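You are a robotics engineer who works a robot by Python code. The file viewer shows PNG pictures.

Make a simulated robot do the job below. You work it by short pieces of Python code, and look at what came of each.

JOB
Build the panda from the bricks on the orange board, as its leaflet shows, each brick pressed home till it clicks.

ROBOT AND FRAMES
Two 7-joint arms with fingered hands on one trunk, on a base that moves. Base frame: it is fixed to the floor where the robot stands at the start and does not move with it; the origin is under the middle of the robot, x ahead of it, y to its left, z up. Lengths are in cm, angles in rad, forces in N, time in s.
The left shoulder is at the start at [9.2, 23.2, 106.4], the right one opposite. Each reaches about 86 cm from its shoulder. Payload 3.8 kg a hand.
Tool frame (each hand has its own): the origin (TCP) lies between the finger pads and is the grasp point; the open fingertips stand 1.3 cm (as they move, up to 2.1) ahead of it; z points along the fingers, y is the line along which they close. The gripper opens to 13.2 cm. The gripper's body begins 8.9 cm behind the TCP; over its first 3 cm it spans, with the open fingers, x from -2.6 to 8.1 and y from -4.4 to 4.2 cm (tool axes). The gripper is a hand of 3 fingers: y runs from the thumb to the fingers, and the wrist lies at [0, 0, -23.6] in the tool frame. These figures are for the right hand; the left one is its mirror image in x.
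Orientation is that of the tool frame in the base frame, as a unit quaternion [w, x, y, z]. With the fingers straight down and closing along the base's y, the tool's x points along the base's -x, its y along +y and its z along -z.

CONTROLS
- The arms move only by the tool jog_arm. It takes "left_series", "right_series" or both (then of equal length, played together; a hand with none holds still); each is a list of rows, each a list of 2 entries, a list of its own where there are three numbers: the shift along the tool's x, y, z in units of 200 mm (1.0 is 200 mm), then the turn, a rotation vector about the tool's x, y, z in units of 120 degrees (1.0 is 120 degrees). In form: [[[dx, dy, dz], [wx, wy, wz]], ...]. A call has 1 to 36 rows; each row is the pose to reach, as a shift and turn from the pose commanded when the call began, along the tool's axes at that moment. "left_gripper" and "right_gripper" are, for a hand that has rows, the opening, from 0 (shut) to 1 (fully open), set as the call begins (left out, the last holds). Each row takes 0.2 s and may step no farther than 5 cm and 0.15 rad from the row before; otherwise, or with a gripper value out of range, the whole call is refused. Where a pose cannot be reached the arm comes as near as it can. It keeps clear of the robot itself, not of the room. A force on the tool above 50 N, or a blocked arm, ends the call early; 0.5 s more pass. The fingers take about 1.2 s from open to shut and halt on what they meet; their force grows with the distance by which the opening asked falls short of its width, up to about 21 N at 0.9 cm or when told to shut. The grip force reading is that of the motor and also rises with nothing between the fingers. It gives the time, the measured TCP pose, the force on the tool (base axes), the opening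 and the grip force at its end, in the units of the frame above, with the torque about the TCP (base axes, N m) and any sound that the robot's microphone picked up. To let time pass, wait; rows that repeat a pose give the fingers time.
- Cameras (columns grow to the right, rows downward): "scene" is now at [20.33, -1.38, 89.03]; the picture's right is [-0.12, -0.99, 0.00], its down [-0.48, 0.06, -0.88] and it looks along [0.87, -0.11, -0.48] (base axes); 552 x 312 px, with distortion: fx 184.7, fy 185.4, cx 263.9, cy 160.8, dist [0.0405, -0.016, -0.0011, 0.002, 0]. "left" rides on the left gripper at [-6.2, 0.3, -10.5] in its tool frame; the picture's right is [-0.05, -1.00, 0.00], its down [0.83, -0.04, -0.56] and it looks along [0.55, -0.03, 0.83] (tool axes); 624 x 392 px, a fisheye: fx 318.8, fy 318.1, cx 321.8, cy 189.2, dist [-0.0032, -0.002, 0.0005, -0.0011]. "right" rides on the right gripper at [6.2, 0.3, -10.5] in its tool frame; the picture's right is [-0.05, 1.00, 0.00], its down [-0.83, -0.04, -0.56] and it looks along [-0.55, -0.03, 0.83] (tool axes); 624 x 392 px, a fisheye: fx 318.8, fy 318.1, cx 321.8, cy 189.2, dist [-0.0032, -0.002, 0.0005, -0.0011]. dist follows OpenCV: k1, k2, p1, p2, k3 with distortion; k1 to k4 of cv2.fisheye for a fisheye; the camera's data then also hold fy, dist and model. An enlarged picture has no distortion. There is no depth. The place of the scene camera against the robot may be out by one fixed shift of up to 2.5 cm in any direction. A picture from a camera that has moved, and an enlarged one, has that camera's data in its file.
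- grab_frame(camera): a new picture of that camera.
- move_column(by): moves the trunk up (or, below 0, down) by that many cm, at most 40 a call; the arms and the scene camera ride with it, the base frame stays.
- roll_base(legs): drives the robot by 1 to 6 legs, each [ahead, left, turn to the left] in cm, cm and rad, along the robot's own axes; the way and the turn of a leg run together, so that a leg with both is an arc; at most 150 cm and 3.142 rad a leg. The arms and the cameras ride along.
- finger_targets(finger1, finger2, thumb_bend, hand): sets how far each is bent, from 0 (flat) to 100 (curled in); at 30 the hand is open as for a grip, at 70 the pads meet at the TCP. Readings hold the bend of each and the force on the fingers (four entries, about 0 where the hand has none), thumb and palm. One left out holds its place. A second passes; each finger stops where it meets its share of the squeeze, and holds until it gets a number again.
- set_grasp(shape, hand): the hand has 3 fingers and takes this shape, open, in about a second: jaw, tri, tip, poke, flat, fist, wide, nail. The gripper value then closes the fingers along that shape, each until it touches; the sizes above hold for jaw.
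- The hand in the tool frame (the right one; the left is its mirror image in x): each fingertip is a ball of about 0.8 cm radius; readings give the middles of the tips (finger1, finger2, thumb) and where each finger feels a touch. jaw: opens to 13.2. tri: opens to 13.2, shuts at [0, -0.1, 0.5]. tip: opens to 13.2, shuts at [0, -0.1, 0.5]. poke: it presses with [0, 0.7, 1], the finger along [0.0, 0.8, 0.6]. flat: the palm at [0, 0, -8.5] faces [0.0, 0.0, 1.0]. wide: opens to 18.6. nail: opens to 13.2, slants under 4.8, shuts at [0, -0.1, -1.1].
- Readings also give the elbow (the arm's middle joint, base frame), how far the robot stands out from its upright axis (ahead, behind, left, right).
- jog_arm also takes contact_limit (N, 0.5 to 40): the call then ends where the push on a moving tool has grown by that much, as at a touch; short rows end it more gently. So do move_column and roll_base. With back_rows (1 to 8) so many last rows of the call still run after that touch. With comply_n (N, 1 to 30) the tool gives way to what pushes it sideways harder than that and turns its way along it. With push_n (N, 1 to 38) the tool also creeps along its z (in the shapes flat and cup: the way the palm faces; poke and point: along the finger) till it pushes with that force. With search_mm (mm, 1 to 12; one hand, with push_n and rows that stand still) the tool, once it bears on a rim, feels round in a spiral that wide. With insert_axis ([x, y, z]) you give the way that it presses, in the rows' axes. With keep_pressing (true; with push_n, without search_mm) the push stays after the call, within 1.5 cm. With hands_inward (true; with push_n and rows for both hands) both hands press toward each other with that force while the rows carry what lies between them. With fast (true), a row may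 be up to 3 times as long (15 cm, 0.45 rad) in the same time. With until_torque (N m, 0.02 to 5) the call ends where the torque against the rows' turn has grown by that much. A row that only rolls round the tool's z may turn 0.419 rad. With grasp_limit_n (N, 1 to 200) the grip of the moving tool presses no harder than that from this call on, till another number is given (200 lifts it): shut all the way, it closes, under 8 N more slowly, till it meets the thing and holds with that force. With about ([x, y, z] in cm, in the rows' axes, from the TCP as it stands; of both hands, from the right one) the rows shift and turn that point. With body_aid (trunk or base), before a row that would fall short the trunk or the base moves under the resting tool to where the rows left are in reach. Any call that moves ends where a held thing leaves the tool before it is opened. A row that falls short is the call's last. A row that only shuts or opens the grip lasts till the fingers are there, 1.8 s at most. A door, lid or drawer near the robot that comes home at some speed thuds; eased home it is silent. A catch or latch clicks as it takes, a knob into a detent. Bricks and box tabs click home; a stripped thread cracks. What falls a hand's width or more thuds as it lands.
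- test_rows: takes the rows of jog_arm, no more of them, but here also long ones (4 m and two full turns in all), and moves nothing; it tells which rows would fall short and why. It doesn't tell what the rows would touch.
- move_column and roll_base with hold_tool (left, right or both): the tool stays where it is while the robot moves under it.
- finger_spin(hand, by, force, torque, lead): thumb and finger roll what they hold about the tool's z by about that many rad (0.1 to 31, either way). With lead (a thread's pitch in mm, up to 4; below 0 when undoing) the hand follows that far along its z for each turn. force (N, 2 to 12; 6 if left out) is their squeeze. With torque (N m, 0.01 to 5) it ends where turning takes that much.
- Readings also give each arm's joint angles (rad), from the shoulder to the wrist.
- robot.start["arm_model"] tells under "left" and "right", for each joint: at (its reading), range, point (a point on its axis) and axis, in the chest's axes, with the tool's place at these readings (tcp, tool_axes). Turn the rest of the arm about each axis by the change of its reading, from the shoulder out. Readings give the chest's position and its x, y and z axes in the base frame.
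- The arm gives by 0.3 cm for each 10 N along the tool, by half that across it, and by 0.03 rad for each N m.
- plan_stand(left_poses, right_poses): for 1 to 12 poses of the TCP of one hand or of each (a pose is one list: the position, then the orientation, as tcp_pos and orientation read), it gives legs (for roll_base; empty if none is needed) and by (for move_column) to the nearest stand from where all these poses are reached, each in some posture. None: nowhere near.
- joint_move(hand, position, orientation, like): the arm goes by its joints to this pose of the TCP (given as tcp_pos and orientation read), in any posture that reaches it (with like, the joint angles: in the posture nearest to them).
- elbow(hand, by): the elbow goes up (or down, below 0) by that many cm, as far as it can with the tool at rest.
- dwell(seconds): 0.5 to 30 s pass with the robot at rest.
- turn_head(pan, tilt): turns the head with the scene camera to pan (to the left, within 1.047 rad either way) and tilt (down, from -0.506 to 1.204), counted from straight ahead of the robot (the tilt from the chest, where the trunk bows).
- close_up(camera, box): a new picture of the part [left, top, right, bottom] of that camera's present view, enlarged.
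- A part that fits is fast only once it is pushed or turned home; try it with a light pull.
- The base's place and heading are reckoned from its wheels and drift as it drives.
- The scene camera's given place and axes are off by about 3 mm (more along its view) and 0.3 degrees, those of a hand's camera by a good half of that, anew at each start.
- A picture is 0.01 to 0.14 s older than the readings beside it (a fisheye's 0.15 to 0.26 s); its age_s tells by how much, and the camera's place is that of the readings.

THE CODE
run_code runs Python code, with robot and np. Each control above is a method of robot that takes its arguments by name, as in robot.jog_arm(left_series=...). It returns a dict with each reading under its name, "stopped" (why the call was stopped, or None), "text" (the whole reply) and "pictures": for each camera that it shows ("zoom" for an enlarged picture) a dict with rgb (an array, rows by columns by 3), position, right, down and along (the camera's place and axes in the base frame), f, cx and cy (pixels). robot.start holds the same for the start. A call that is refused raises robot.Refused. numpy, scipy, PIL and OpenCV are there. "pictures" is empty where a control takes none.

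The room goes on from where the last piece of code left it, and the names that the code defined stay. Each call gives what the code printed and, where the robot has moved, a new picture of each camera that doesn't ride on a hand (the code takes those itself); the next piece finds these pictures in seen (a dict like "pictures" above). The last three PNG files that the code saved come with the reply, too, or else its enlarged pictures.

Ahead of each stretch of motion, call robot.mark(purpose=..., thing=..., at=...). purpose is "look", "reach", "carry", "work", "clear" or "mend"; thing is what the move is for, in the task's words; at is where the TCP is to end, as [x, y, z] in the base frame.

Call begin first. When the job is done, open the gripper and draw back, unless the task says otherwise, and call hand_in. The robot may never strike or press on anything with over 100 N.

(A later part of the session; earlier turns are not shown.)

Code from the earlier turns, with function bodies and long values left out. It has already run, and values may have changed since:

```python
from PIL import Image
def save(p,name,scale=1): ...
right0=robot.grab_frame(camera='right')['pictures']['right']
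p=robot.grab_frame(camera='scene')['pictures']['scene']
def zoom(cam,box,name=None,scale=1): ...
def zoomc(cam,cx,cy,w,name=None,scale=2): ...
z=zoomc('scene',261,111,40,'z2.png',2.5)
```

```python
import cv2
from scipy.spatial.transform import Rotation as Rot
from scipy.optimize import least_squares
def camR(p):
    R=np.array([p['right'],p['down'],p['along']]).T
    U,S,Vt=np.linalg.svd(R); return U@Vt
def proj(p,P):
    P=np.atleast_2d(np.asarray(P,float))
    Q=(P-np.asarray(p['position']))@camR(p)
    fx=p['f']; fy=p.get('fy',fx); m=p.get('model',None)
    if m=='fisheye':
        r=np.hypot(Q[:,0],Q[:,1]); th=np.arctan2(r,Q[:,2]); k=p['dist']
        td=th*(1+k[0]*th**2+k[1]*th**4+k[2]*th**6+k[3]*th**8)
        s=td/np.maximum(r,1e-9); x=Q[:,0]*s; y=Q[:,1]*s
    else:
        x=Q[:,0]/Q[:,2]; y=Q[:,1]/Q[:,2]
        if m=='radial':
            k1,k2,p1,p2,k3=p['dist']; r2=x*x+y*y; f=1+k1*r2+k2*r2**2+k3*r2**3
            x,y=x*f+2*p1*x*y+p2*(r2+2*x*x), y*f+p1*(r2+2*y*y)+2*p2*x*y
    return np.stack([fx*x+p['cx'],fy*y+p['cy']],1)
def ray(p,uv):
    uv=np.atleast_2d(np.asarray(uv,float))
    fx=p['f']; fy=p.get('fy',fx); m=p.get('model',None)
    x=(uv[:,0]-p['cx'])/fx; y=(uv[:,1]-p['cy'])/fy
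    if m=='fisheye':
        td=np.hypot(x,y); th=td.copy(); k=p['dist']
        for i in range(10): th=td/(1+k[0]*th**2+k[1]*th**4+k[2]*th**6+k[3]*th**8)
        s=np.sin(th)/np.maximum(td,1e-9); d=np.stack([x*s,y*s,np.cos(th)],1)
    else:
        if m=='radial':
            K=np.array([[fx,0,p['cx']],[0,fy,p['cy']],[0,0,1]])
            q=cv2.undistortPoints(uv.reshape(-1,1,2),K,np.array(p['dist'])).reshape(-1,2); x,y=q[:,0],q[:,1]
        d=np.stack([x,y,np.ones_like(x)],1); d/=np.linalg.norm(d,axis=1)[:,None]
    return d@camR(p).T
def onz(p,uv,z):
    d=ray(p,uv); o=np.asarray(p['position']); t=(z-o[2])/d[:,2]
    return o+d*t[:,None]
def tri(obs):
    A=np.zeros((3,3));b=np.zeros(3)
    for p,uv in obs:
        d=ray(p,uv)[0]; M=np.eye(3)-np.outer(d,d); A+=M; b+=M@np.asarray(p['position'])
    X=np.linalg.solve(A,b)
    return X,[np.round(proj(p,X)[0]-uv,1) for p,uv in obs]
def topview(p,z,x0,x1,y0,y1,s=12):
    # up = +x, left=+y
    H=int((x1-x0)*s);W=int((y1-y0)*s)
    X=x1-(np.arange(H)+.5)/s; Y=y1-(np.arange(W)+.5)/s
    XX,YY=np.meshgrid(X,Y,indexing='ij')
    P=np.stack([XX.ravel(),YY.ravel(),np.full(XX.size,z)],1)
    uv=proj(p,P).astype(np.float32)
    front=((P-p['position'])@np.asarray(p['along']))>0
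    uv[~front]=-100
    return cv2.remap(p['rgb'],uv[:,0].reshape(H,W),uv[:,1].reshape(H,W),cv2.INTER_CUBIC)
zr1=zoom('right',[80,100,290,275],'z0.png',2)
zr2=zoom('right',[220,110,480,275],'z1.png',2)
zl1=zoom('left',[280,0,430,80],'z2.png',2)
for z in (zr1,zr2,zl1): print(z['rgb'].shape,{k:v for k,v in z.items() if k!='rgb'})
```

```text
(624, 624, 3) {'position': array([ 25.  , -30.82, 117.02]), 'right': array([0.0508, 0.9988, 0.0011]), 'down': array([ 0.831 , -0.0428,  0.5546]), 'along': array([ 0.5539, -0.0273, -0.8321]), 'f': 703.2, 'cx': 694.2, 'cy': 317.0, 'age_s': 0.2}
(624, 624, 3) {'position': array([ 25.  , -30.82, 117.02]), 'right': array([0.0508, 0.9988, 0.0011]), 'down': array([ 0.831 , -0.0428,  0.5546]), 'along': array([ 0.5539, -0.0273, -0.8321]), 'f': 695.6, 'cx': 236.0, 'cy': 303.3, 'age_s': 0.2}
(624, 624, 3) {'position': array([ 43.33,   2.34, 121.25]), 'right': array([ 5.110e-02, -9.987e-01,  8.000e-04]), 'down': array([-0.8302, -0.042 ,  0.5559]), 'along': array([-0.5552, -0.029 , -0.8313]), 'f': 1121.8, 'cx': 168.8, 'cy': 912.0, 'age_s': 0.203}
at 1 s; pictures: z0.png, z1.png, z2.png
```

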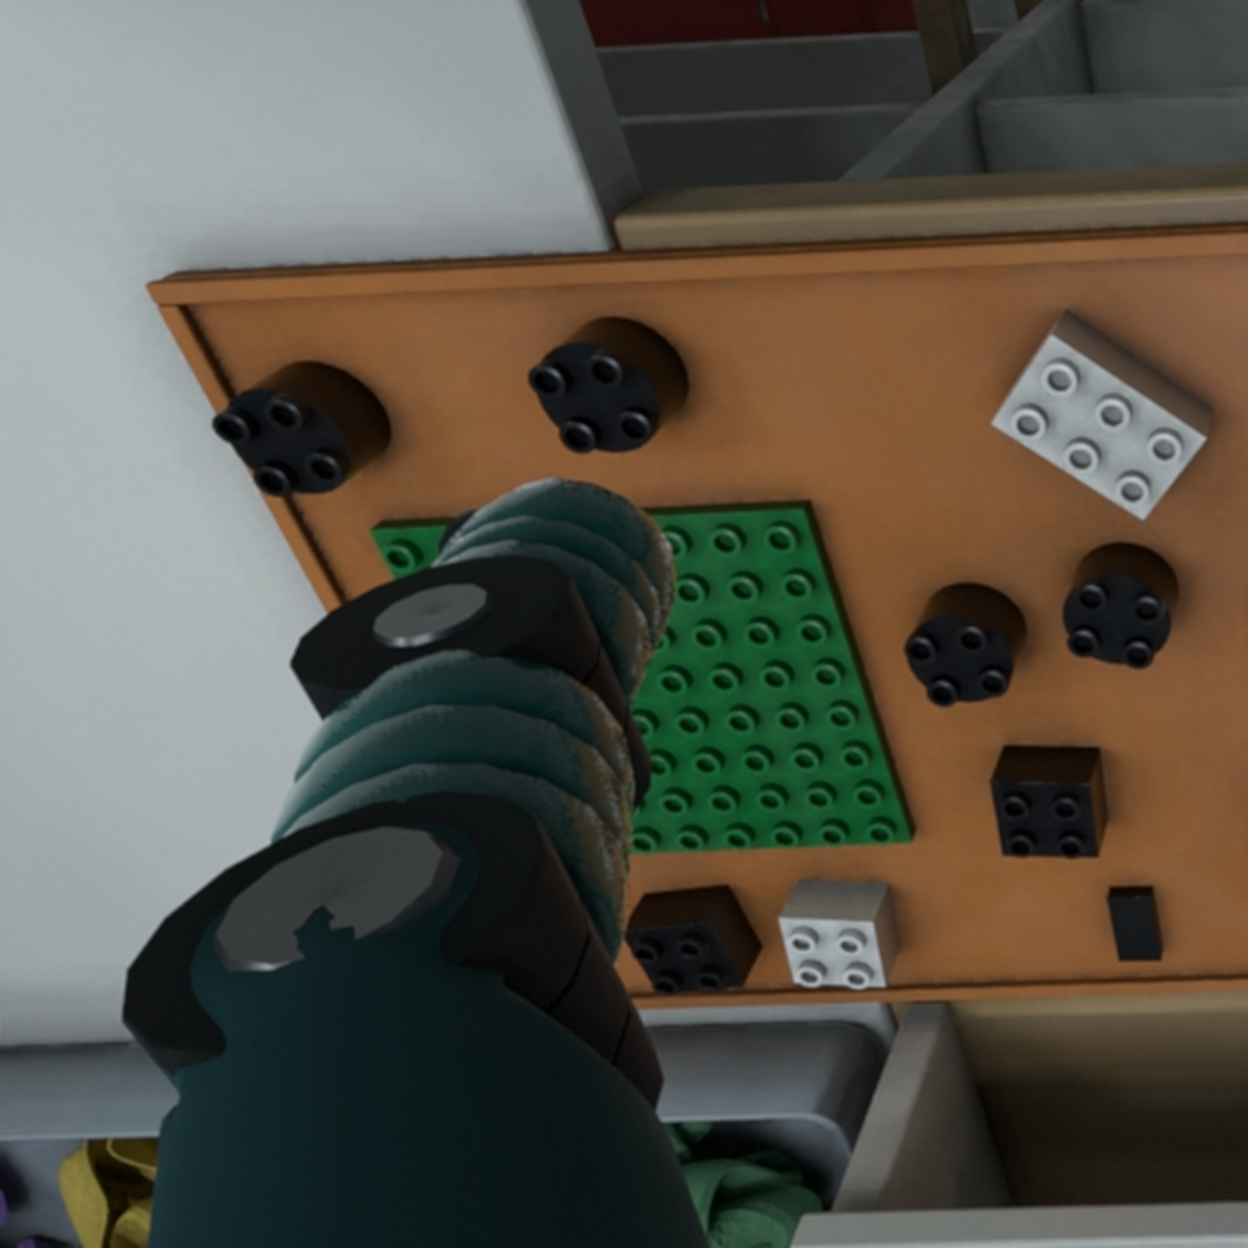

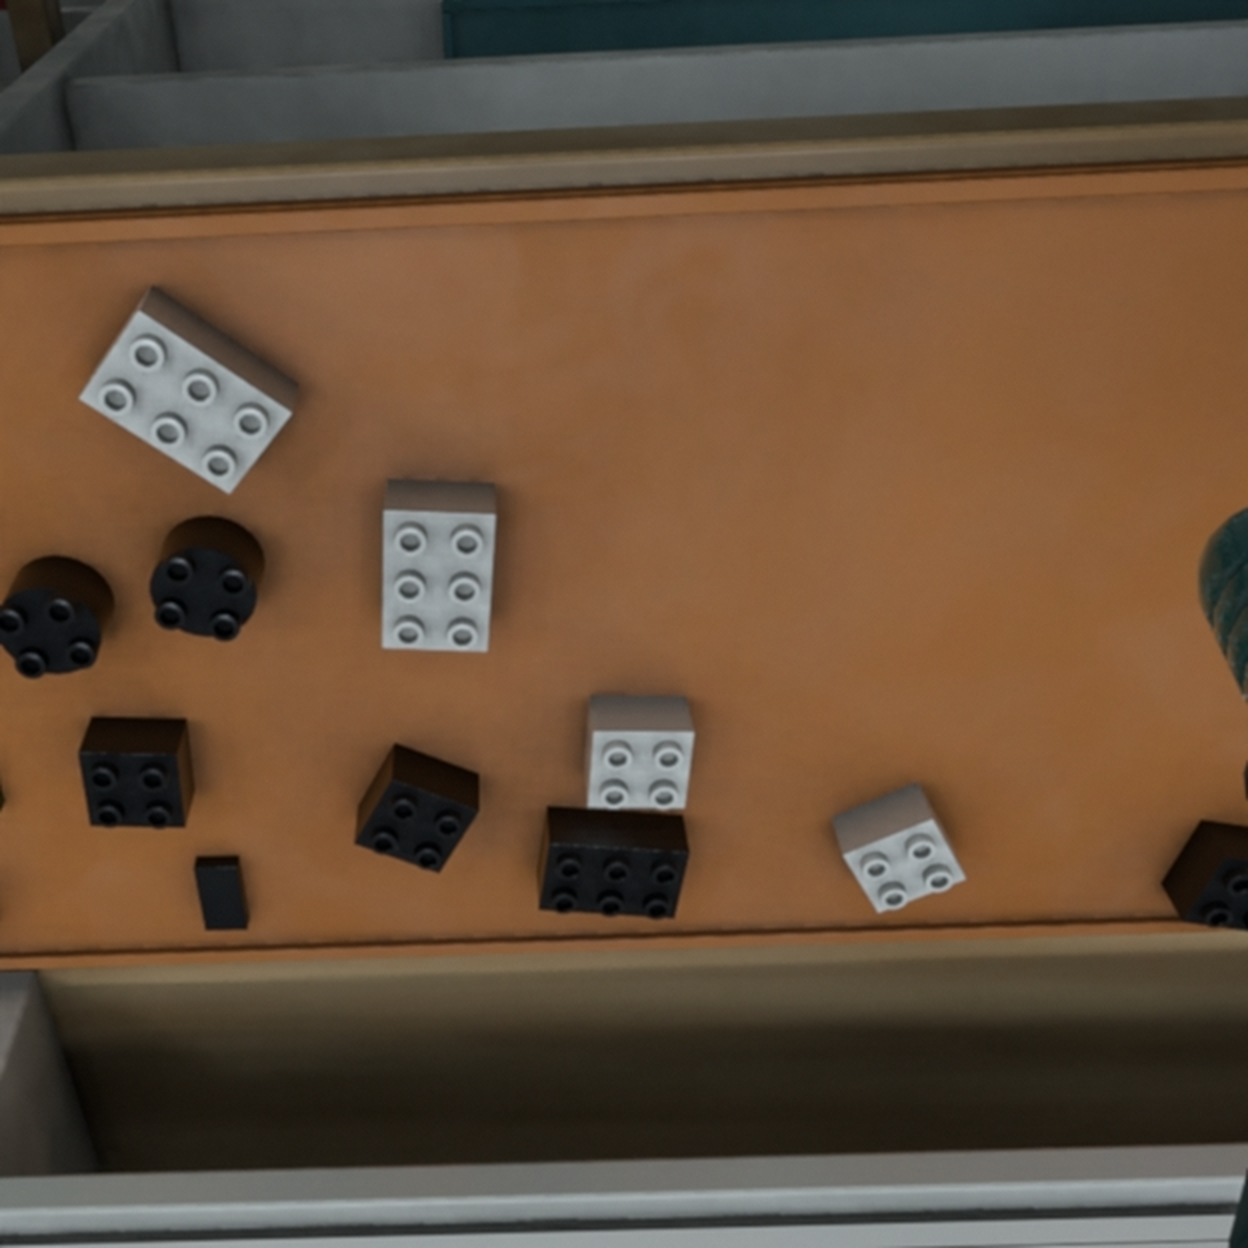

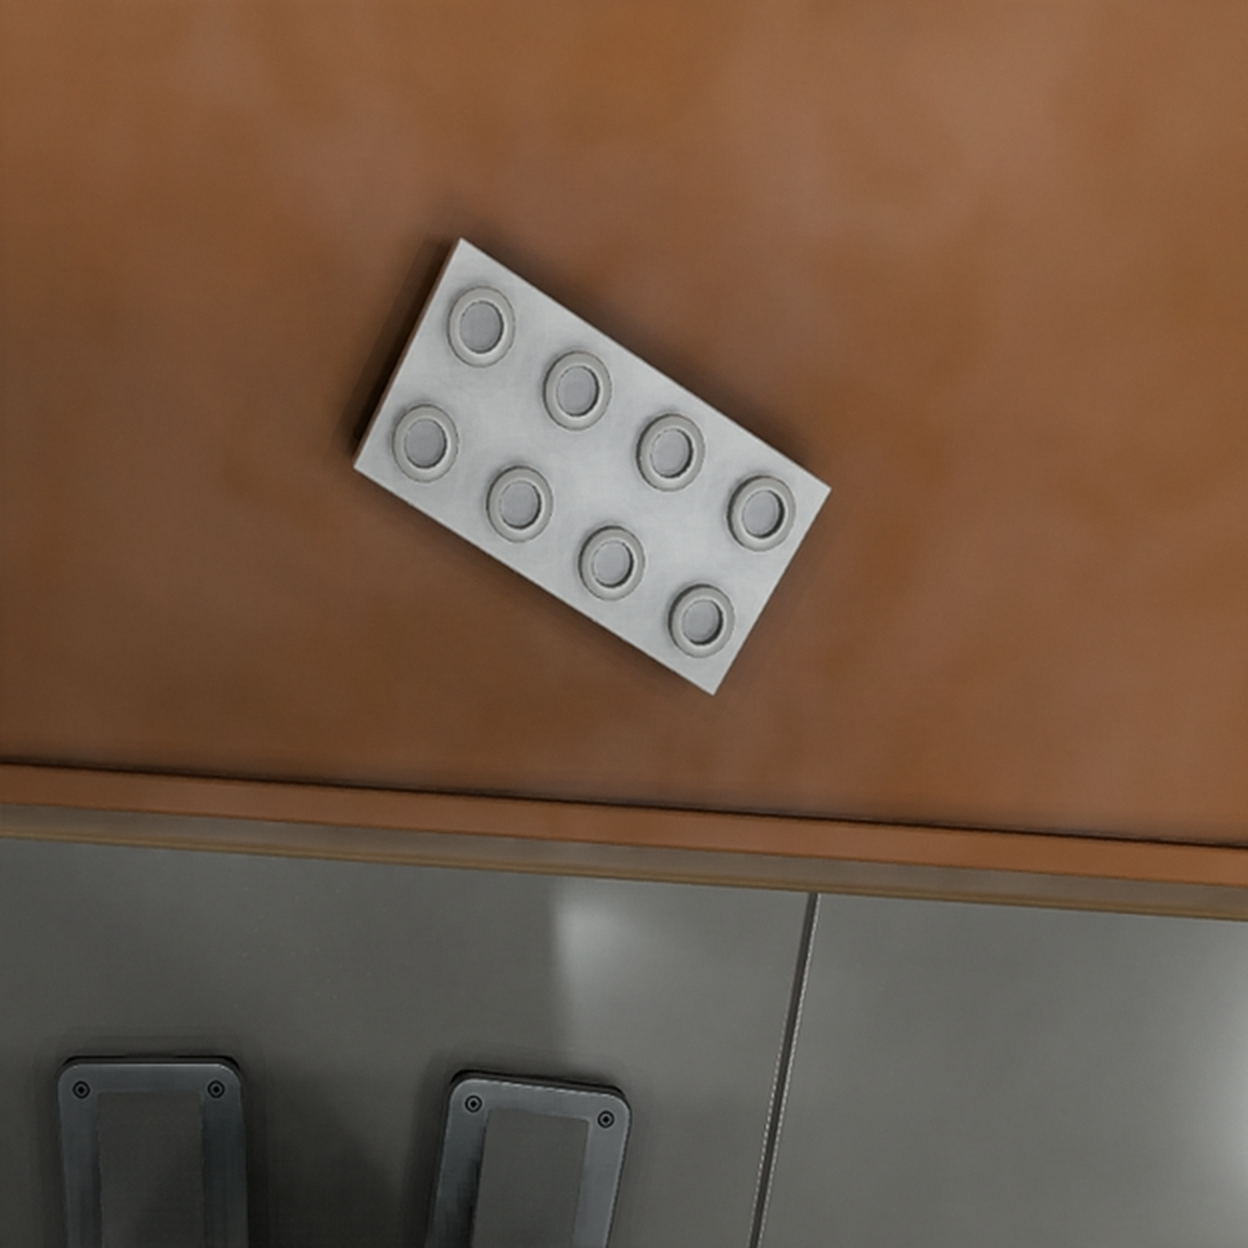

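```python
zl2=zoom('left',[540,0,624,110],'z0.png',2)
zr3=zoom('right',[500,105,624,235],'z1.png',2)
zl3=zoom('left',[80,0,220,70],'z2.png',2)
for z in (zl2,zr3,zl3): print(z['rgb'].shape,{k:v for k,v in z.items() if k!='rgb'})
```

```text
(624, 624, 3) {'position': array([ 43.33,   2.34, 121.25]), 'right': array([ 5.110e-02, -9.987e-01,  8.000e-04]), 'down': array([-0.8302, -0.042 ,  0.5559]), 'along': array([-0.5552, -0.029 , -0.8313]), 'f': 339.4, 'cx': -104.0, 'cy': 727.7, 'age_s': 0.203}
(624, 624, 3) {'position': array([ 25.  , -30.82, 117.02]), 'right': array([0.0508, 0.9988, 0.0011]), 'down': array([ 0.831 , -0.0428,  0.5546]), 'along': array([ 0.5539, -0.0273, -0.8321]), 'f': 743.7, 'cx': -466.7, 'cy': 383.8, 'age_s': 0.2}
(624, 624, 3) {'position': array([ 43.33,   2.34, 121.25]), 'right': array([ 5.110e-02, -9.987e-01,  8.000e-04]), 'down': array([-0.8302, -0.042 ,  0.5559]), 'along': array([-0.5552, -0.029 , -0.8313]), 'f': 782.5, 'cx': 896.2, 'cy': 823.1, 'age_s': 0.203}
at 1 s; pictures: z0.png, z1.png, z2.png
```

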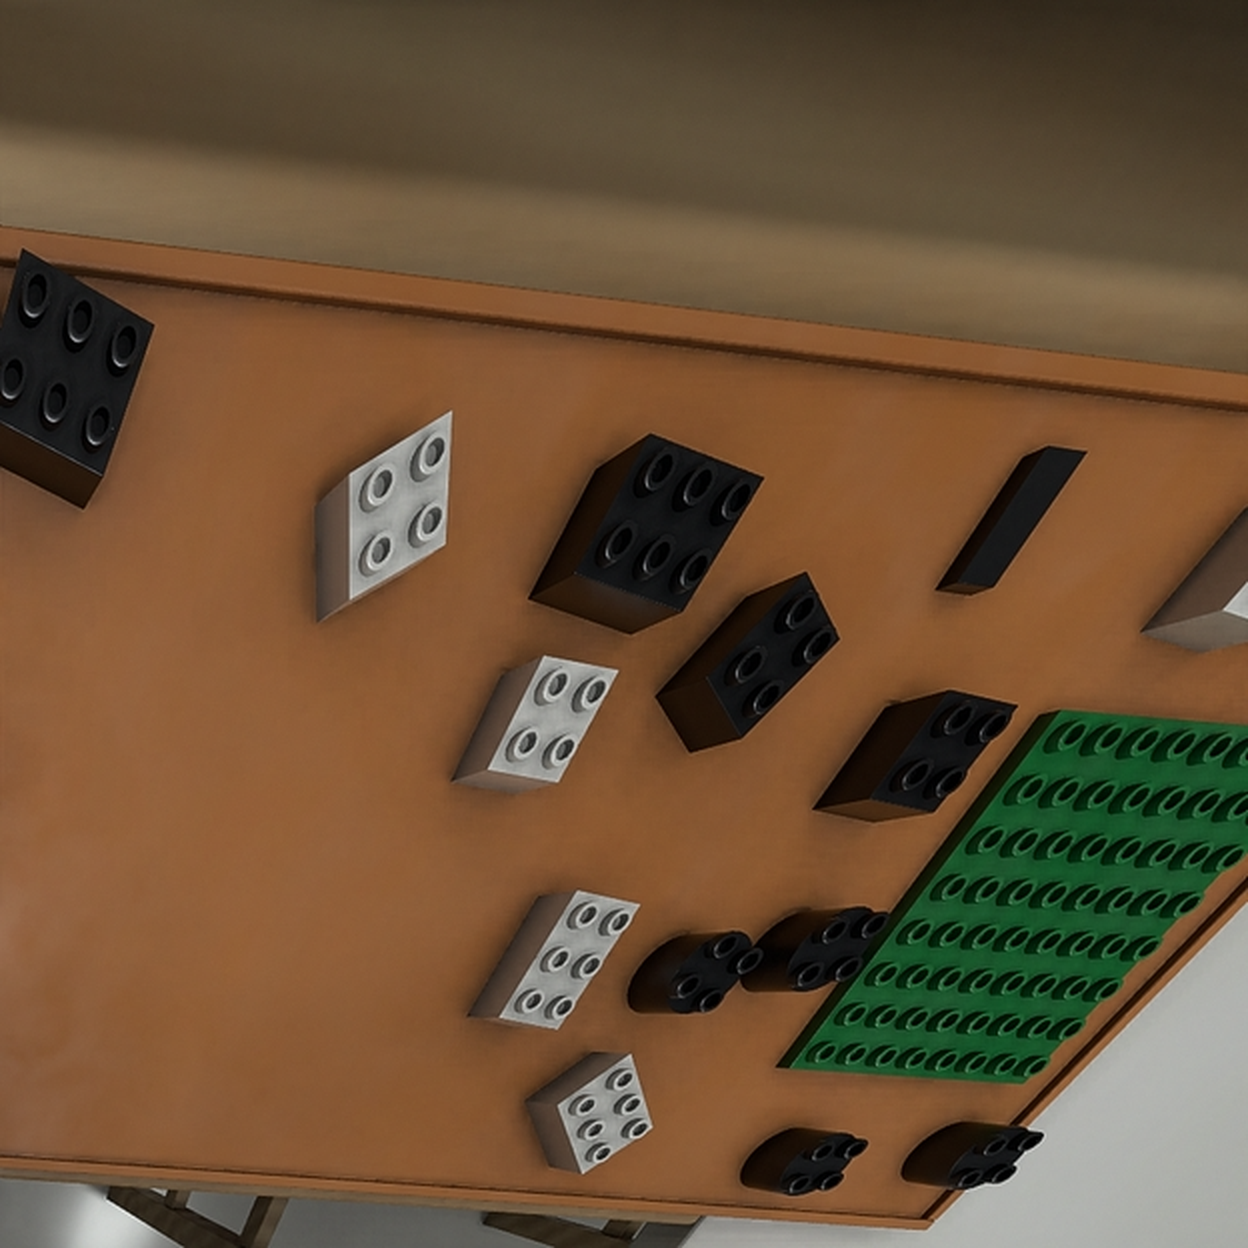

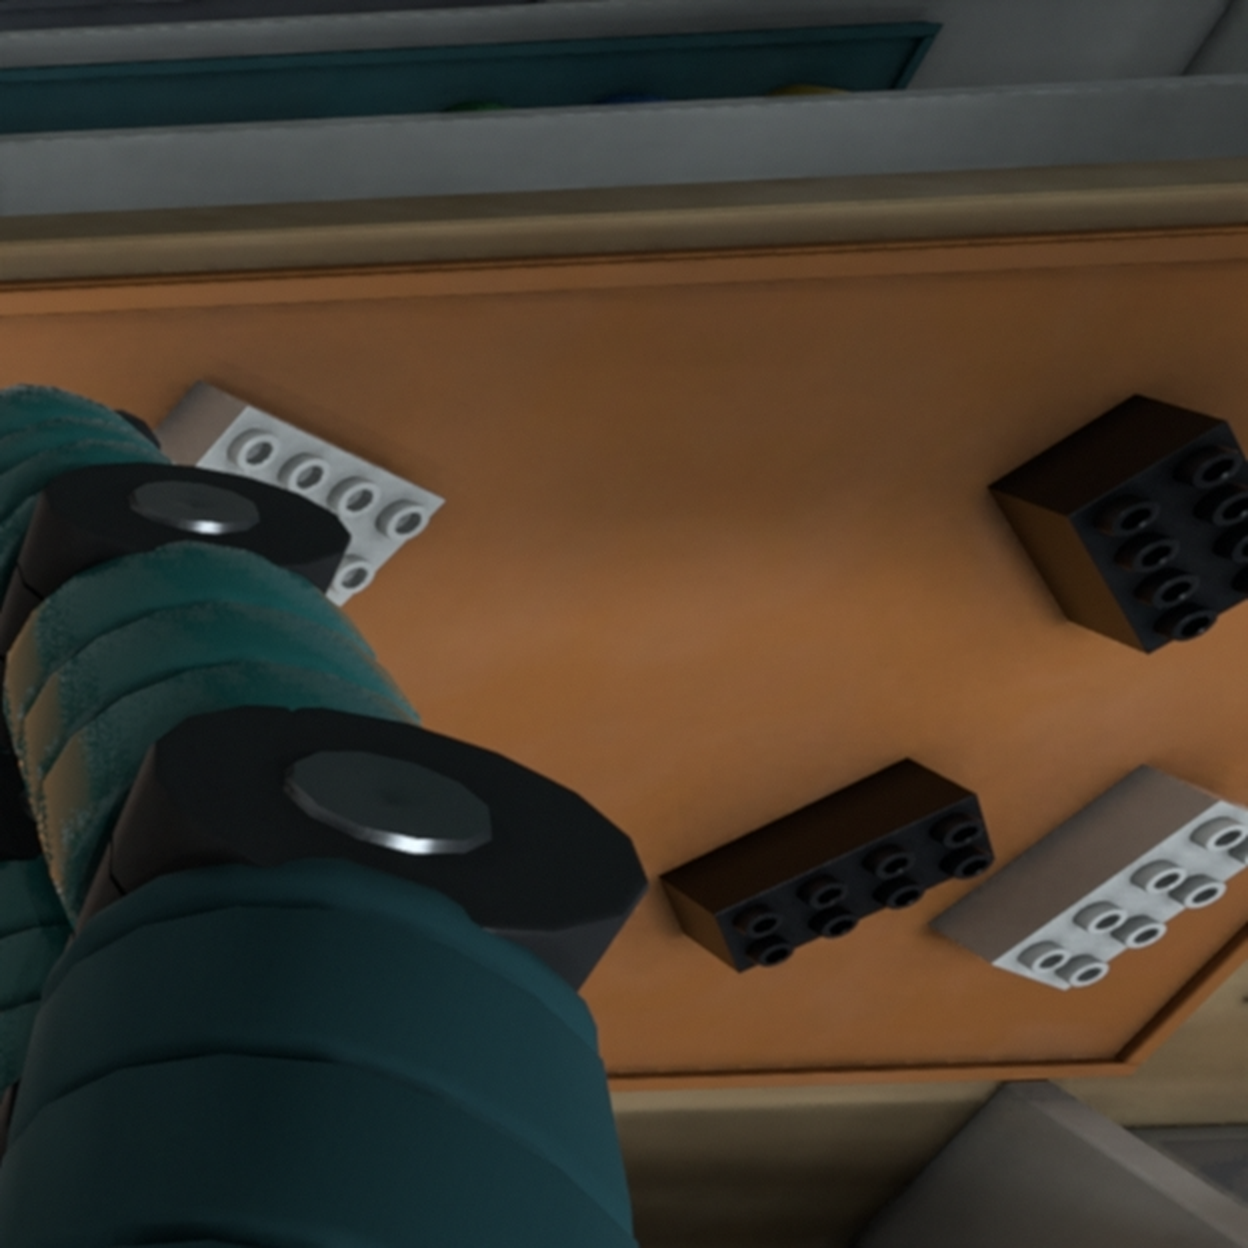

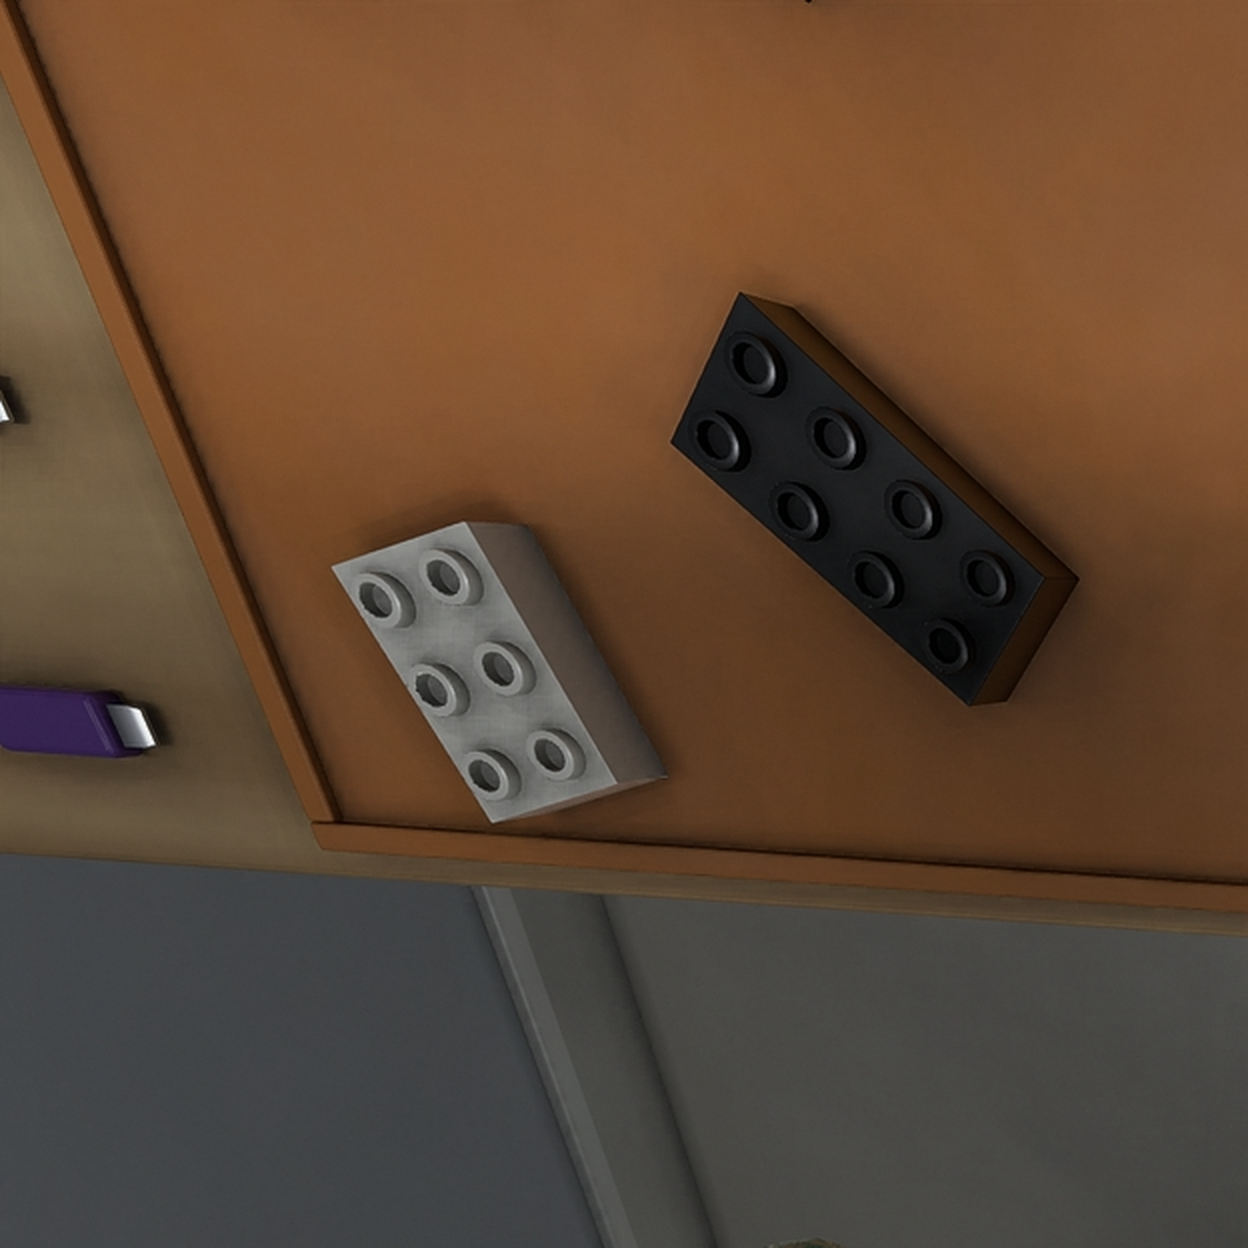

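```python
def h(uv,s=2): return (np.array(uv,float)+.5)/s-.5
pairs=[((383,511),(557,1029)),((497,514),(501,1020)),((487,652),(579,890)),((382,648),(640,904)),((495,484),(468,1017)),
((591,730),(557,783)),((695,732),(488,769)),((686,809),(544,656)),((588,808),(618,670)),((689,697),(451,780))]
for a,b in pairs:
    X,e=tri([(zr2,h(a)),(zl2,h(b))]); print(np.round(X,2),e)
for a,b in [((444,501),(355,466)),((248,407),(713,694))]:
    X,e=tri([(zr3,h(a)),(zl1,h(b))]); print(np.round(X,2),e)
for a,b in [((812,502),(792,1067)),((912,840),(1056,711))]:
    X,e=tri([(zr1,h(a)),(zl2,h(b))]); print(np.round(X,2),e)
```

```text
[ 44.18 -34.24  83.04] [array([ 0.6, -1.2]), array([ 1.1, -0.7])]
[ 44.35 -31.07  83.29] [array([ 0.2, -0.4]), array([ 0.3, -0.2])]
[ 49.13 -31.56  83.18] [array([ 0.2, -0.5]), array([ 0.5, -0.3])]
[ 48.84 -34.67  83.09] [array([ 0.5, -1. ]), array([ 1.1, -0.7])]
[ 44.45 -31.1   81.33] [array([ 0.3, -0.6]), array([ 0.5, -0.4])]
[ 52.36 -28.46  83.04] [array([ 0.3, -0.6]), array([ 0.7, -0.6])]
[ 52.55 -25.26  83.18] [array([-0.,  0.]), array([-0.,  0.])]
[ 55.62 -25.43  83.27] [array([ 0.2, -0.4]), array([ 0.5, -0.4])]
[ 55.47 -28.57  83.17] [array([ 0.3, -0.7]), array([ 1. , -0.8])]
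[ 52.58 -25.21  81.36] [array([-0. ,  0.1]), array([-0.1,  0.1])]
[41.53  2.03 83.17] [array([-2.2,  2. ]), array([-2.1,  4. ])]
[38.85 -3.62 83.11] [array([-1.5,  1.5]), array([-1.6,  2.6])]
[ 43.12 -48.05  81.94] [array([-0.7,  1.4]), array([-1.5,  0.6])]
[ 55.74 -48.2   81.82] [array([ 0.5, -1. ]), array([ 2., -1.])]
at 1 s; pictures: none, as the robot has not moved
```

```python
ZB=81.25
zs1=zoom('scene',[20,200,220,310],'z0.png',2.5)
zs2=zoom('scene',[220,200,420,310],'z1.png',2.5)
tv=topview(right0,ZB+1.92,30,75,-68,38,12)
im=np.ascontiguousarray(tv)
for x in range(30,76,5):
    cv2.line(im,(0,int((75-x)*12)),(im.shape[1],int((75-x)*12)),(255,255,0),1); cv2.putText(im,str(x),(2,int((75-x)*12)-2),0,0.4,(255,255,255))
for y in range(-65,38,5):
    cv2.line(im,(int((38-y)*12),0),(int((38-y)*12),im.shape[0]),(255,255,0),1); cv2.putText(im,str(y),(int((38-y)*12)+2,12),0,0.4,(255,255,255))
Image.fromarray(im).save('z2.png')
```

```text
at 1 s; pictures: z0.png, z1.png, z2.png
```

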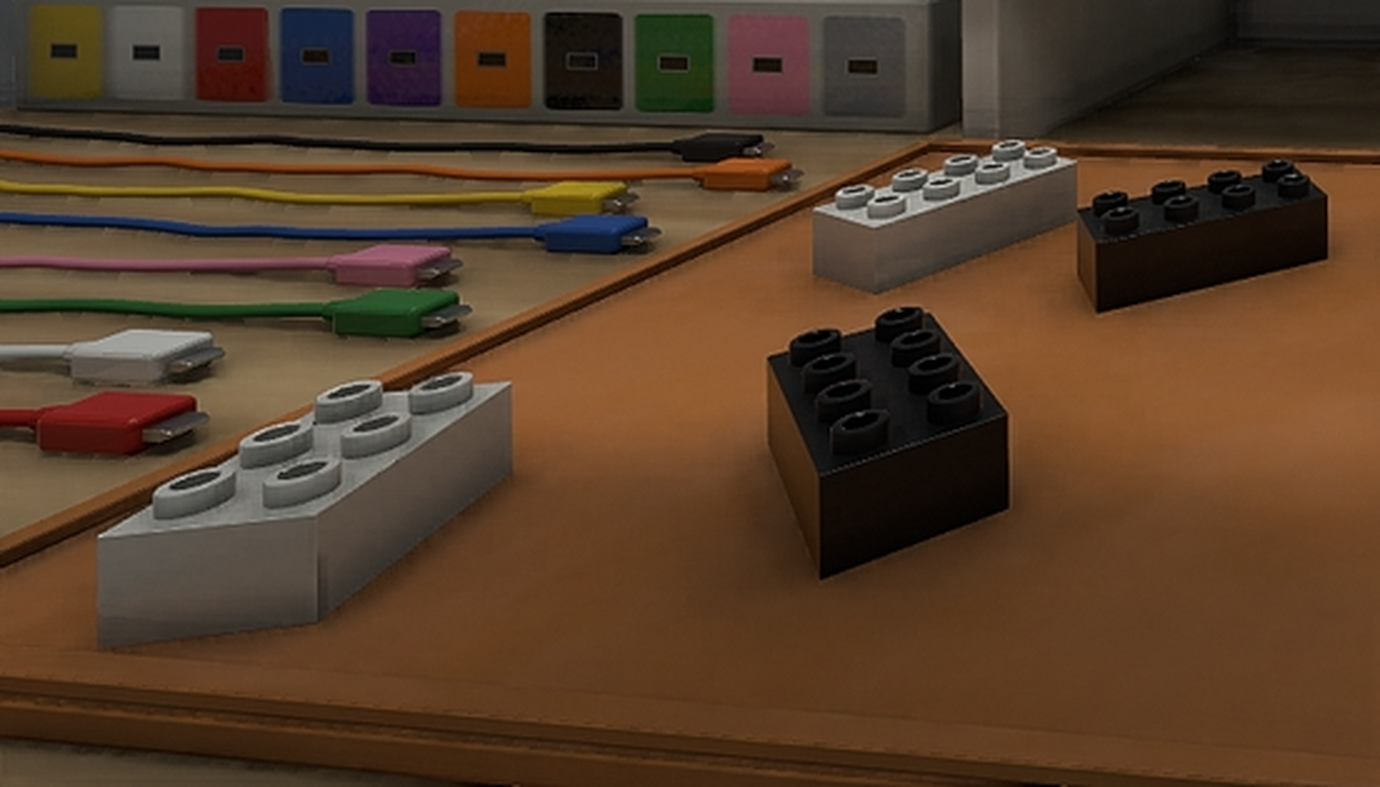

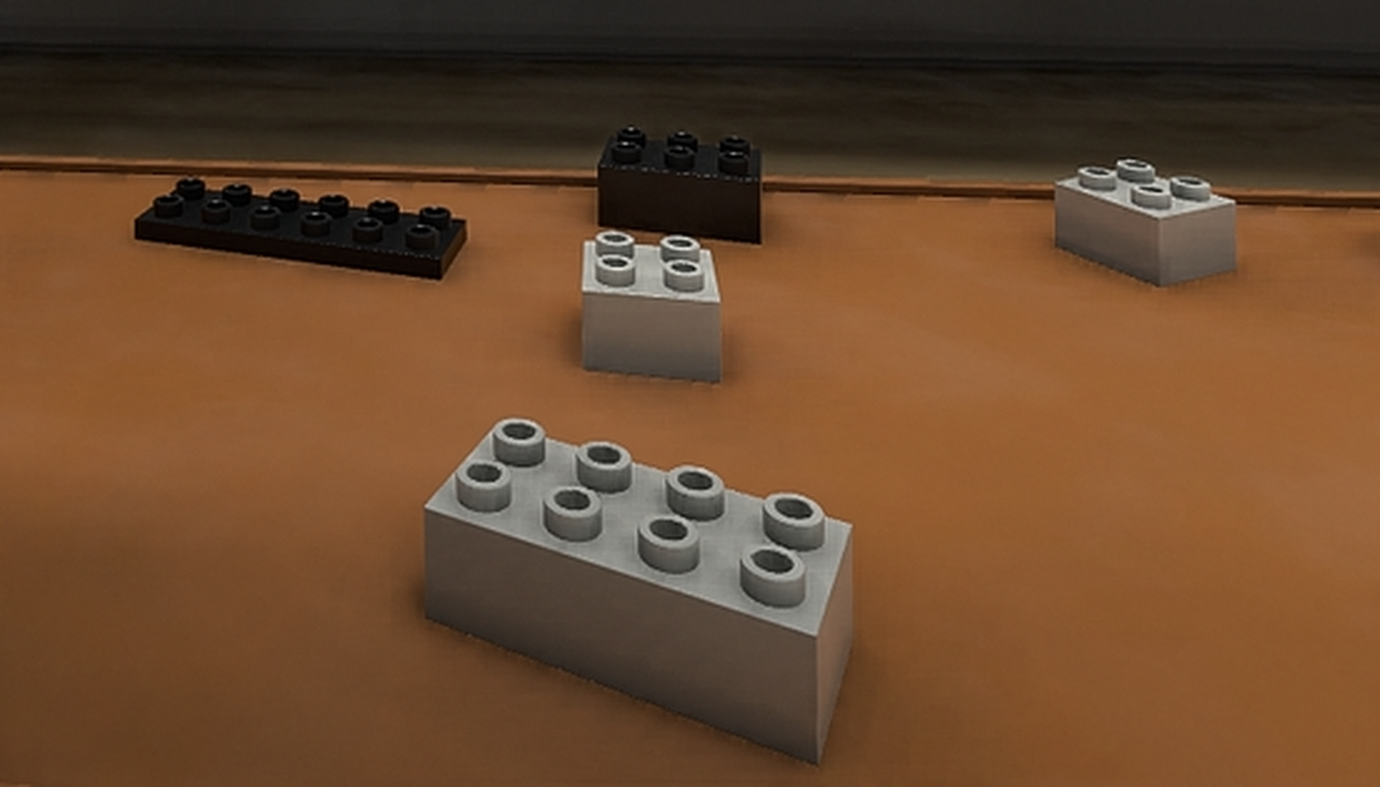

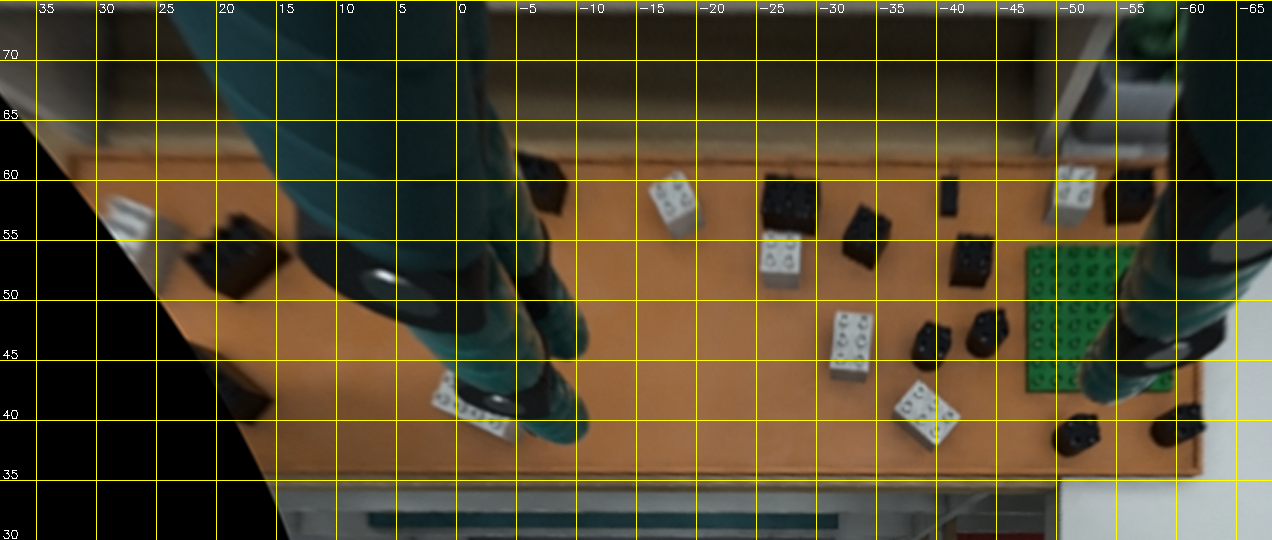

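```python
src=r'''
import numpy as np, cv2
from scipy.optimize import minimize, least_squares
from scipy.ndimage import gaussian_filter, map_coordinates
PITCH=1.6; SR=0.47; SI=0.30; SH=0.45; GAP=0.01
def Rz(a): return np.array([[np.cos(a),-np.sin(a),0],[np.sin(a),np.cos(a),0],[0,0,1.]])
KIND={'22':(2,2,1.92),'23':(3,2,1.92),'24':(4,2,1.92),'R':(2,2,1.92),'P':(6,2,0.64),'T':(2,1,0.64),'B':(8,8,0.64)}
def studs(kind):
    nx,ny,H=KIND[kind]
    if kind=='T': return np.zeros((0,2))
    return np.array([[(i-(nx-1)/2)*PITCH,(j-(ny-1)/2)*PITCH] for i in range(nx) for j in range(ny)])
def occluded(kind,o,P,eps=0.04):
    # o: camera, P: points, both in the brick frame (origin bottom centre)
    nx,ny,H=KIND[kind]; D=o-P; L=np.linalg.norm(D,axis=1); D=D/L[:,None]
    def zint(z0,z1):
        dz=np.where(np.abs(D[:,2])<1e-9,1e-9,D[:,2]); a=(z0-P[:,2])/dz; b=(z1-P[:,2])/dz
        return np.minimum(a,b),np.maximum(a,b)
    def cyl(c,r,z0,z1):
        q=P[:,:2]-c; A=(D[:,:2]**2).sum(1)+1e-12; B=(q*D[:,:2]).sum(1); C=(q**2).sum(1)-r*r
        disc=B*B-A*C; s=np.sqrt(np.maximum(disc,0)); t0=(-B-s)/A; t1=(-B+s)/A
        a,b=zint(z0,z1)
        return (disc>0)&(np.minimum(np.minimum(t1,b),L)>np.maximum(np.maximum(t0,a),0))
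    if kind=='R': occ=cyl(np.zeros(2),PITCH-GAP-eps,eps,H-eps)
    else:
        hx=nx*PITCH/2-GAP-eps; hy=ny*PITCH/2-GAP-eps
        lo=np.array([-hx,-hy,eps]); hi=np.array([hx,hy,H-eps])
        Dd=np.where(np.abs(D)<1e-9,1e-9,D); a=(lo-P)/Dd; b=(hi-P)/Dd
        occ=np.minimum(np.maximum(a,b).min(1),L)>np.maximum(np.minimum(a,b).max(1),0)
    for c in studs(kind): occ|=cyl(c,SR-eps,H-eps,H+SH-eps)
    return occ
def edges(kind,o,step=0.08,inner=True):
    nx,ny,H=KIND[kind]; P=[];T=[];G=[]
    def line(a,b,g):
        a=np.array(a,float);b=np.array(b,float); n=max(2,int(np.linalg.norm(b-a)/step))
        for t in (np.arange(n)+.5)/n: P.append(a+(b-a)*t);T.append((b-a)/np.linalg.norm(b-a));G.append(g)
    def circ(c,r,z,g,st=step):
        n=max(12,int(2*np.pi*r/st))
        for t in np.arange(n)*2*np.pi/n: P.append([c[0]+r*np.cos(t),c[1]+r*np.sin(t),z]);T.append([-np.sin(t),np.cos(t),0]);G.append(g)
    if kind=='R':
        r=PITCH-GAP; circ((0,0),r,H,0); circ((0,0),r,0,1)
        a0=np.arctan2(o[1],o[0]); d=np.hypot(o[0],o[1])
        if d>r:
            for s in(1,-1):
                a=a0+s*np.arccos(r/d); line([r*np.cos(a),r*np.sin(a),0],[r*np.cos(a),r*np.sin(a),H],2)
    else:
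        hx=nx*PITCH/2-GAP; hy=ny*PITCH/2-GAP; C=[(hx,hy),(-hx,hy),(-hx,-hy),(hx,-hy)]
        for i in range(4):
            a=C[i];b=C[(i+1)%4]; line([*a,H],[*b,H],0); line([*a,0],[*b,0],1); line([*a,0],[*a,H],2)
    for c in studs(kind):
        st=step*(2 if kind=='B' else 1)
        circ(c,SR,H+SH-0.02,3,st); circ(c,SR,H,5,st)
        if inner: circ(c,SI,H+SH-0.02,4,st)
    P=np.array(P,float);T=np.array(T,float);G=np.array(G)
    k=~occluded(kind,o,P)
    return P[k],T[k],G[k]
def grads(p,sig):
    key=('_g',sig)
    if key not in p:
        I=np.log(p['rgb'].astype(float)+12.)
        p[key]=(np.stack([gaussian_filter(I[...,c],sig,order=(0,1)) for c in range(3)],-1).astype(np.float32)*sig*2.5,
                np.stack([gaussian_filter(I[...,c],sig,order=(1,0)) for c in range(3)],-1).astype(np.float32)*sig*2.5)
    return p[key]
def samp(G,uv):
    uv=uv.astype(np.float32)
    x=uv[:,0];y=uv[:,1];H,W=G.shape[:2]
    ok=(x>=0)&(y>=0)&(x<W-1)&(y<H-1)
    x=np.clip(x,0,W-1.001);y=np.clip(y,0,H-1.001);i=x.astype(int);j=y.astype(int);a=(x-i)[:,None];b=(y-j)[:,None]
    return (G[j,i]*(1-a)*(1-b)+G[j,i+1]*a*(1-b)+G[j+1,i]*(1-a)*b+G[j+1,i+1]*a*b)*ok[:,None]
'''
open('bf.py','w').write(src); exec(src)
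WG=np.array([1.5,1.0,1.0,1.0,0.7,0.4])
def prep(p,kind,pos,R,others=(),groups=None,step=0.08):
    o=R.T@(np.asarray(p['position'])-pos); P,T,G=edges(kind,o,step)
    W=P@R.T+pos; k=np.ones(len(P),bool)
    for (k2,p2,R2) in others:
        k&=~occluded(k2,R2.T@(np.asarray(p['position'])-p2),(W-p2)@R2,eps=-0.0+0.02)
    if groups is not None: k&=np.isin(G,groups)
    uv=proj(p,W); Hh,Ww=p['rgb'].shape[:2]
    k&=(uv[:,0]>2)&(uv[:,1]>2)&(uv[:,0]<Ww-3)&(uv[:,1]<Hh-3)
    if 'mask' in p:
        ii=np.clip(uv.round().astype(int),0,[Ww-1,Hh-1]); k&=~p['mask'][ii[:,1],ii[:,0]]
    return P[k],T[k],G[k]
def escore(p,E,pos,R,sig,sat=0.25):
    P,T,G=E
    if len(P)==0: return 0.
    W=P@R.T+pos; uv=proj(p,W); t=proj(p,W+0.02*T@R.T)-uv; t/=np.linalg.norm(t,axis=1)[:,None]+1e-9
    gx,gy=grads(p,sig); g=samp(gx,uv)*(-t[:,1:2])+samp(gy,uv)*t[:,0:1]
    m=np.sqrt((g**2).mean(1))
    return float((WG[G]*m/(m+sat)).sum()/WG[G].sum())
def fit(pics,kind,pos,R,free='xyw',rng=0.0,wr=0.0,sigs=(3,1.5,1.0),others=(),groups=None):
    pos=np.array(pos,float); R=np.array(R,float)
    ax={'x':0,'y':1,'z':2,'a':3,'b':4,'w':5}; idx=[ax[c] for c in free]
    sc=np.array([1,1,1,.4,.4,.4]); H=KIND[kind][2]
    def pose(v,pos,R):
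        d=np.zeros(6); d[idx]=v; d*=sc; dR=Rot.from_rotvec(d[3:]).as_matrix(); c=pos+R[:,2]*H
        R2=dR@R; return c+d[:3]-R2[:,2]*H,R2
    if rng>0 or wr>0:
        Es=[prep(p,kind,pos,R,others,groups,0.2) for p in pics]; best=(-1,)
        for dx in np.arange(-rng,rng+1e-6,0.12):
            for dy in np.arange(-rng,rng+1e-6,0.12):
                for w in np.arange(-wr,wr+1e-6,0.07):
                    pp=pos+[dx,dy,0];RR=Rz(w)@R
                    s=sum(escore(p,E,pp,RR,sigs[0]) for p,E in zip(pics,Es))
                    if s>best[0]: best=(s,pp,RR)
        pos,R=best[1],best[2]
    for sig in sigs:
        Es=[prep(p,kind,pos,R,others,groups) for p in pics]
        f=lambda v:-sum(escore(p,E,*pose(v,pos,R),sig) for p,E in zip(pics,Es))
        n=len(idx); r=minimize(f,np.zeros(n),method='Nelder-Mead',options=dict(initial_simplex=np.vstack([np.zeros(n),np.eye(n)*0.03*sig]),xatol=1e-3,fatol=1e-5,maxiter=900))
        pos,R=pose(r.x,pos,R)
    return pos,R,-r.fun/len(pics)
def yawof(R): return float(np.arctan2(R[1,0],R[0,0]))
def overlay(p,items,name=None,scale=2,gamma=0.65,others=(),crop=None):
    im=(255*(p['rgb']/255.)**gamma).astype(np.uint8); im=cv2.resize(im,None,fx=scale,fy=scale,interpolation=cv2.INTER_CUBIC)
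    cols=[(255,0,0),(0,255,255),(255,255,0),(255,0,255)]
    for n,(kind,pos,R) in enumerate(items):
        oth=[it for m,it in enumerate(items) if m!=n]+list(others)
        P,T,G=prep(p,kind,np.array(pos),R,oth,(0,1,2,3),0.1)
        if len(P)==0: continue
        for u,v in (proj(p,P@R.T+pos)+.5)*scale-.5:
            cv2.circle(im,(int(round(u*4)),int(round(v*4))),3,cols[n%4],-1,cv2.LINE_AA,2)
    if crop is not None: im=im[crop[1]:crop[3],crop[0]:crop[2]]
    if name: Image.fromarray(im).save(name)
    return im
# initial guesses from clicked stud centres / corners
def guess(p,kind,uvs,z,s=2):
    Q=onz(p,[h(u,s) for u in uvs],z)[:,:2]   # first: corner, second: along the long side, third: opposite corner
    c=(Q[0]+Q[2])/2; d=Q[1]-Q[0]
    return np.array([c[0],c[1],ZB]),Rz(np.arctan2(d[1],d[0]))
ZT=ZB+1.92; ZS=ZT+0.45
G0={'W23a':('23',zr2,[(383,511),(382,648),(487,652)],ZT),'W23b':('23',zr2,[(140,310),(292,412),(230,492)],ZT),
'W22a':('22',zr2,[(591,730),(695,732),(686,809)],ZT),'W22b':('22',zr2,[(844,855),(935,818),(966,880)],ZT),
'W22d':('22',zr1,[(780,917),(873,918),(886,986)],ZT),
'K23a':('23',zr2,[(569,868),(664,872),(657,906)],ZS),'K22a':('22',zr2,[(403,807),(449,824),(428,858)],ZS),
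'K22b':('22',zr1,[(1015,805),(1066,805),(1071,847)],ZS),'K22c':('22',zr1,[(645,951),(690,946),(711,980)],ZS),
'Ra':('R',zr2,[(178,569),(233,580),(225,626)],ZS),'Rb':('R',zr1,[(919,649),(971,637),(994,682)],ZS),
'Rc':('R',zr1,[(546,379),(605,369),(635,425)],ZS),'Rd':('R',zr1,[(232,426),(285,412),(324,467)],ZS),
'T':('T',zr2,[(196,860),(206,929),(248,928)],ZB+.64),
'W24a':('24',zl1,[(460,238),(831,489),(713,694)],ZT),'K24a':('24',zl3,[(740,293),(1043,578),(970,705)],ZT),
'W23c':('23',zl3,[(466,522),(617,783),(493,822)],ZT),
'K24b':('24',zr3,[(758,920),(958,830),(968,864)],ZS),'W24b':('24',zr3,[(1046,960),(1221,834),(1260,850)],ZS)}
BR={}
for n,(k,p,uv,z) in G0.items():
    pos,R=guess(p,k,uv,z); pos,R,s=fit([p],k,pos,R,sigs=(2,1.2,0.8)); BR[n]=(k,pos,R); print(n,np.round(pos,2),round(np.degrees(yawof(R)),1),round(s,2))
pos,R,s=fit([zr1],'B',[49.4,-54.45,ZB],np.eye(3),rng=0.3,sigs=(2,1.2,0.8)); BR['B']=('B',pos,R); print(pos,np.degrees(yawof(R)),s)
overlay(zr1,list(BR.values()),'z0.png'); overlay(zl1,[BR['W24a']],'z1.png',crop=(250,150,950,800));overlay(zl2,list(BR.values()),'z2.png');
```

```text
W23a [ 46.65 -32.92  81.25] -5.5 0.51
W23b [ 40.69 -39.25  81.25] 49.4 0.51
W22a [ 54.01 -26.95  81.25] 86.9 0.51
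W22b [ 58.69 -18.05  81.25] 117.4 0.51
W22d [ 59.55 -51.51  81.25] 83.2 0.52
K23a [ 58.84 -27.77  81.25] 82.2 0.56
K22a [ 56.07 -34.21  81.25] 61.5 0.57
K22b [ 54.03 -43.19  81.25] 85.4 0.57
K22c [ 59.59 -56.74  81.25] 95.8 0.51
Ra [ 46.63 -39.72  81.25] 72.3 0.53
Rb [ 47.77 -44.52  81.25] 100.8 0.56
Rc [ 39.11 -52.11  81.25] 97.6 0.55
Rd [ 39.92 -60.76  81.25] 100.9 0.54
T [ 60.28 -41.45  81.25] -1.9 0.63
W24a [41.65 -1.52 81.25] -115.5 0.43
K24a [43.83 20.71 81.25] -131.2 0.51
W23c [40.59 29.41 81.25] -163.7 0.51
K24b [54.32 19.44 81.25] 130.2 0.6
W24b [55.21 28.06 81.25] 157.6 0.53
[ 49.57559955 -54.63086205  81.25      ] 0.24272239339283427 0.40247623376798064
at 1 s; pictures: z0.png, z1.png, z2.png
```

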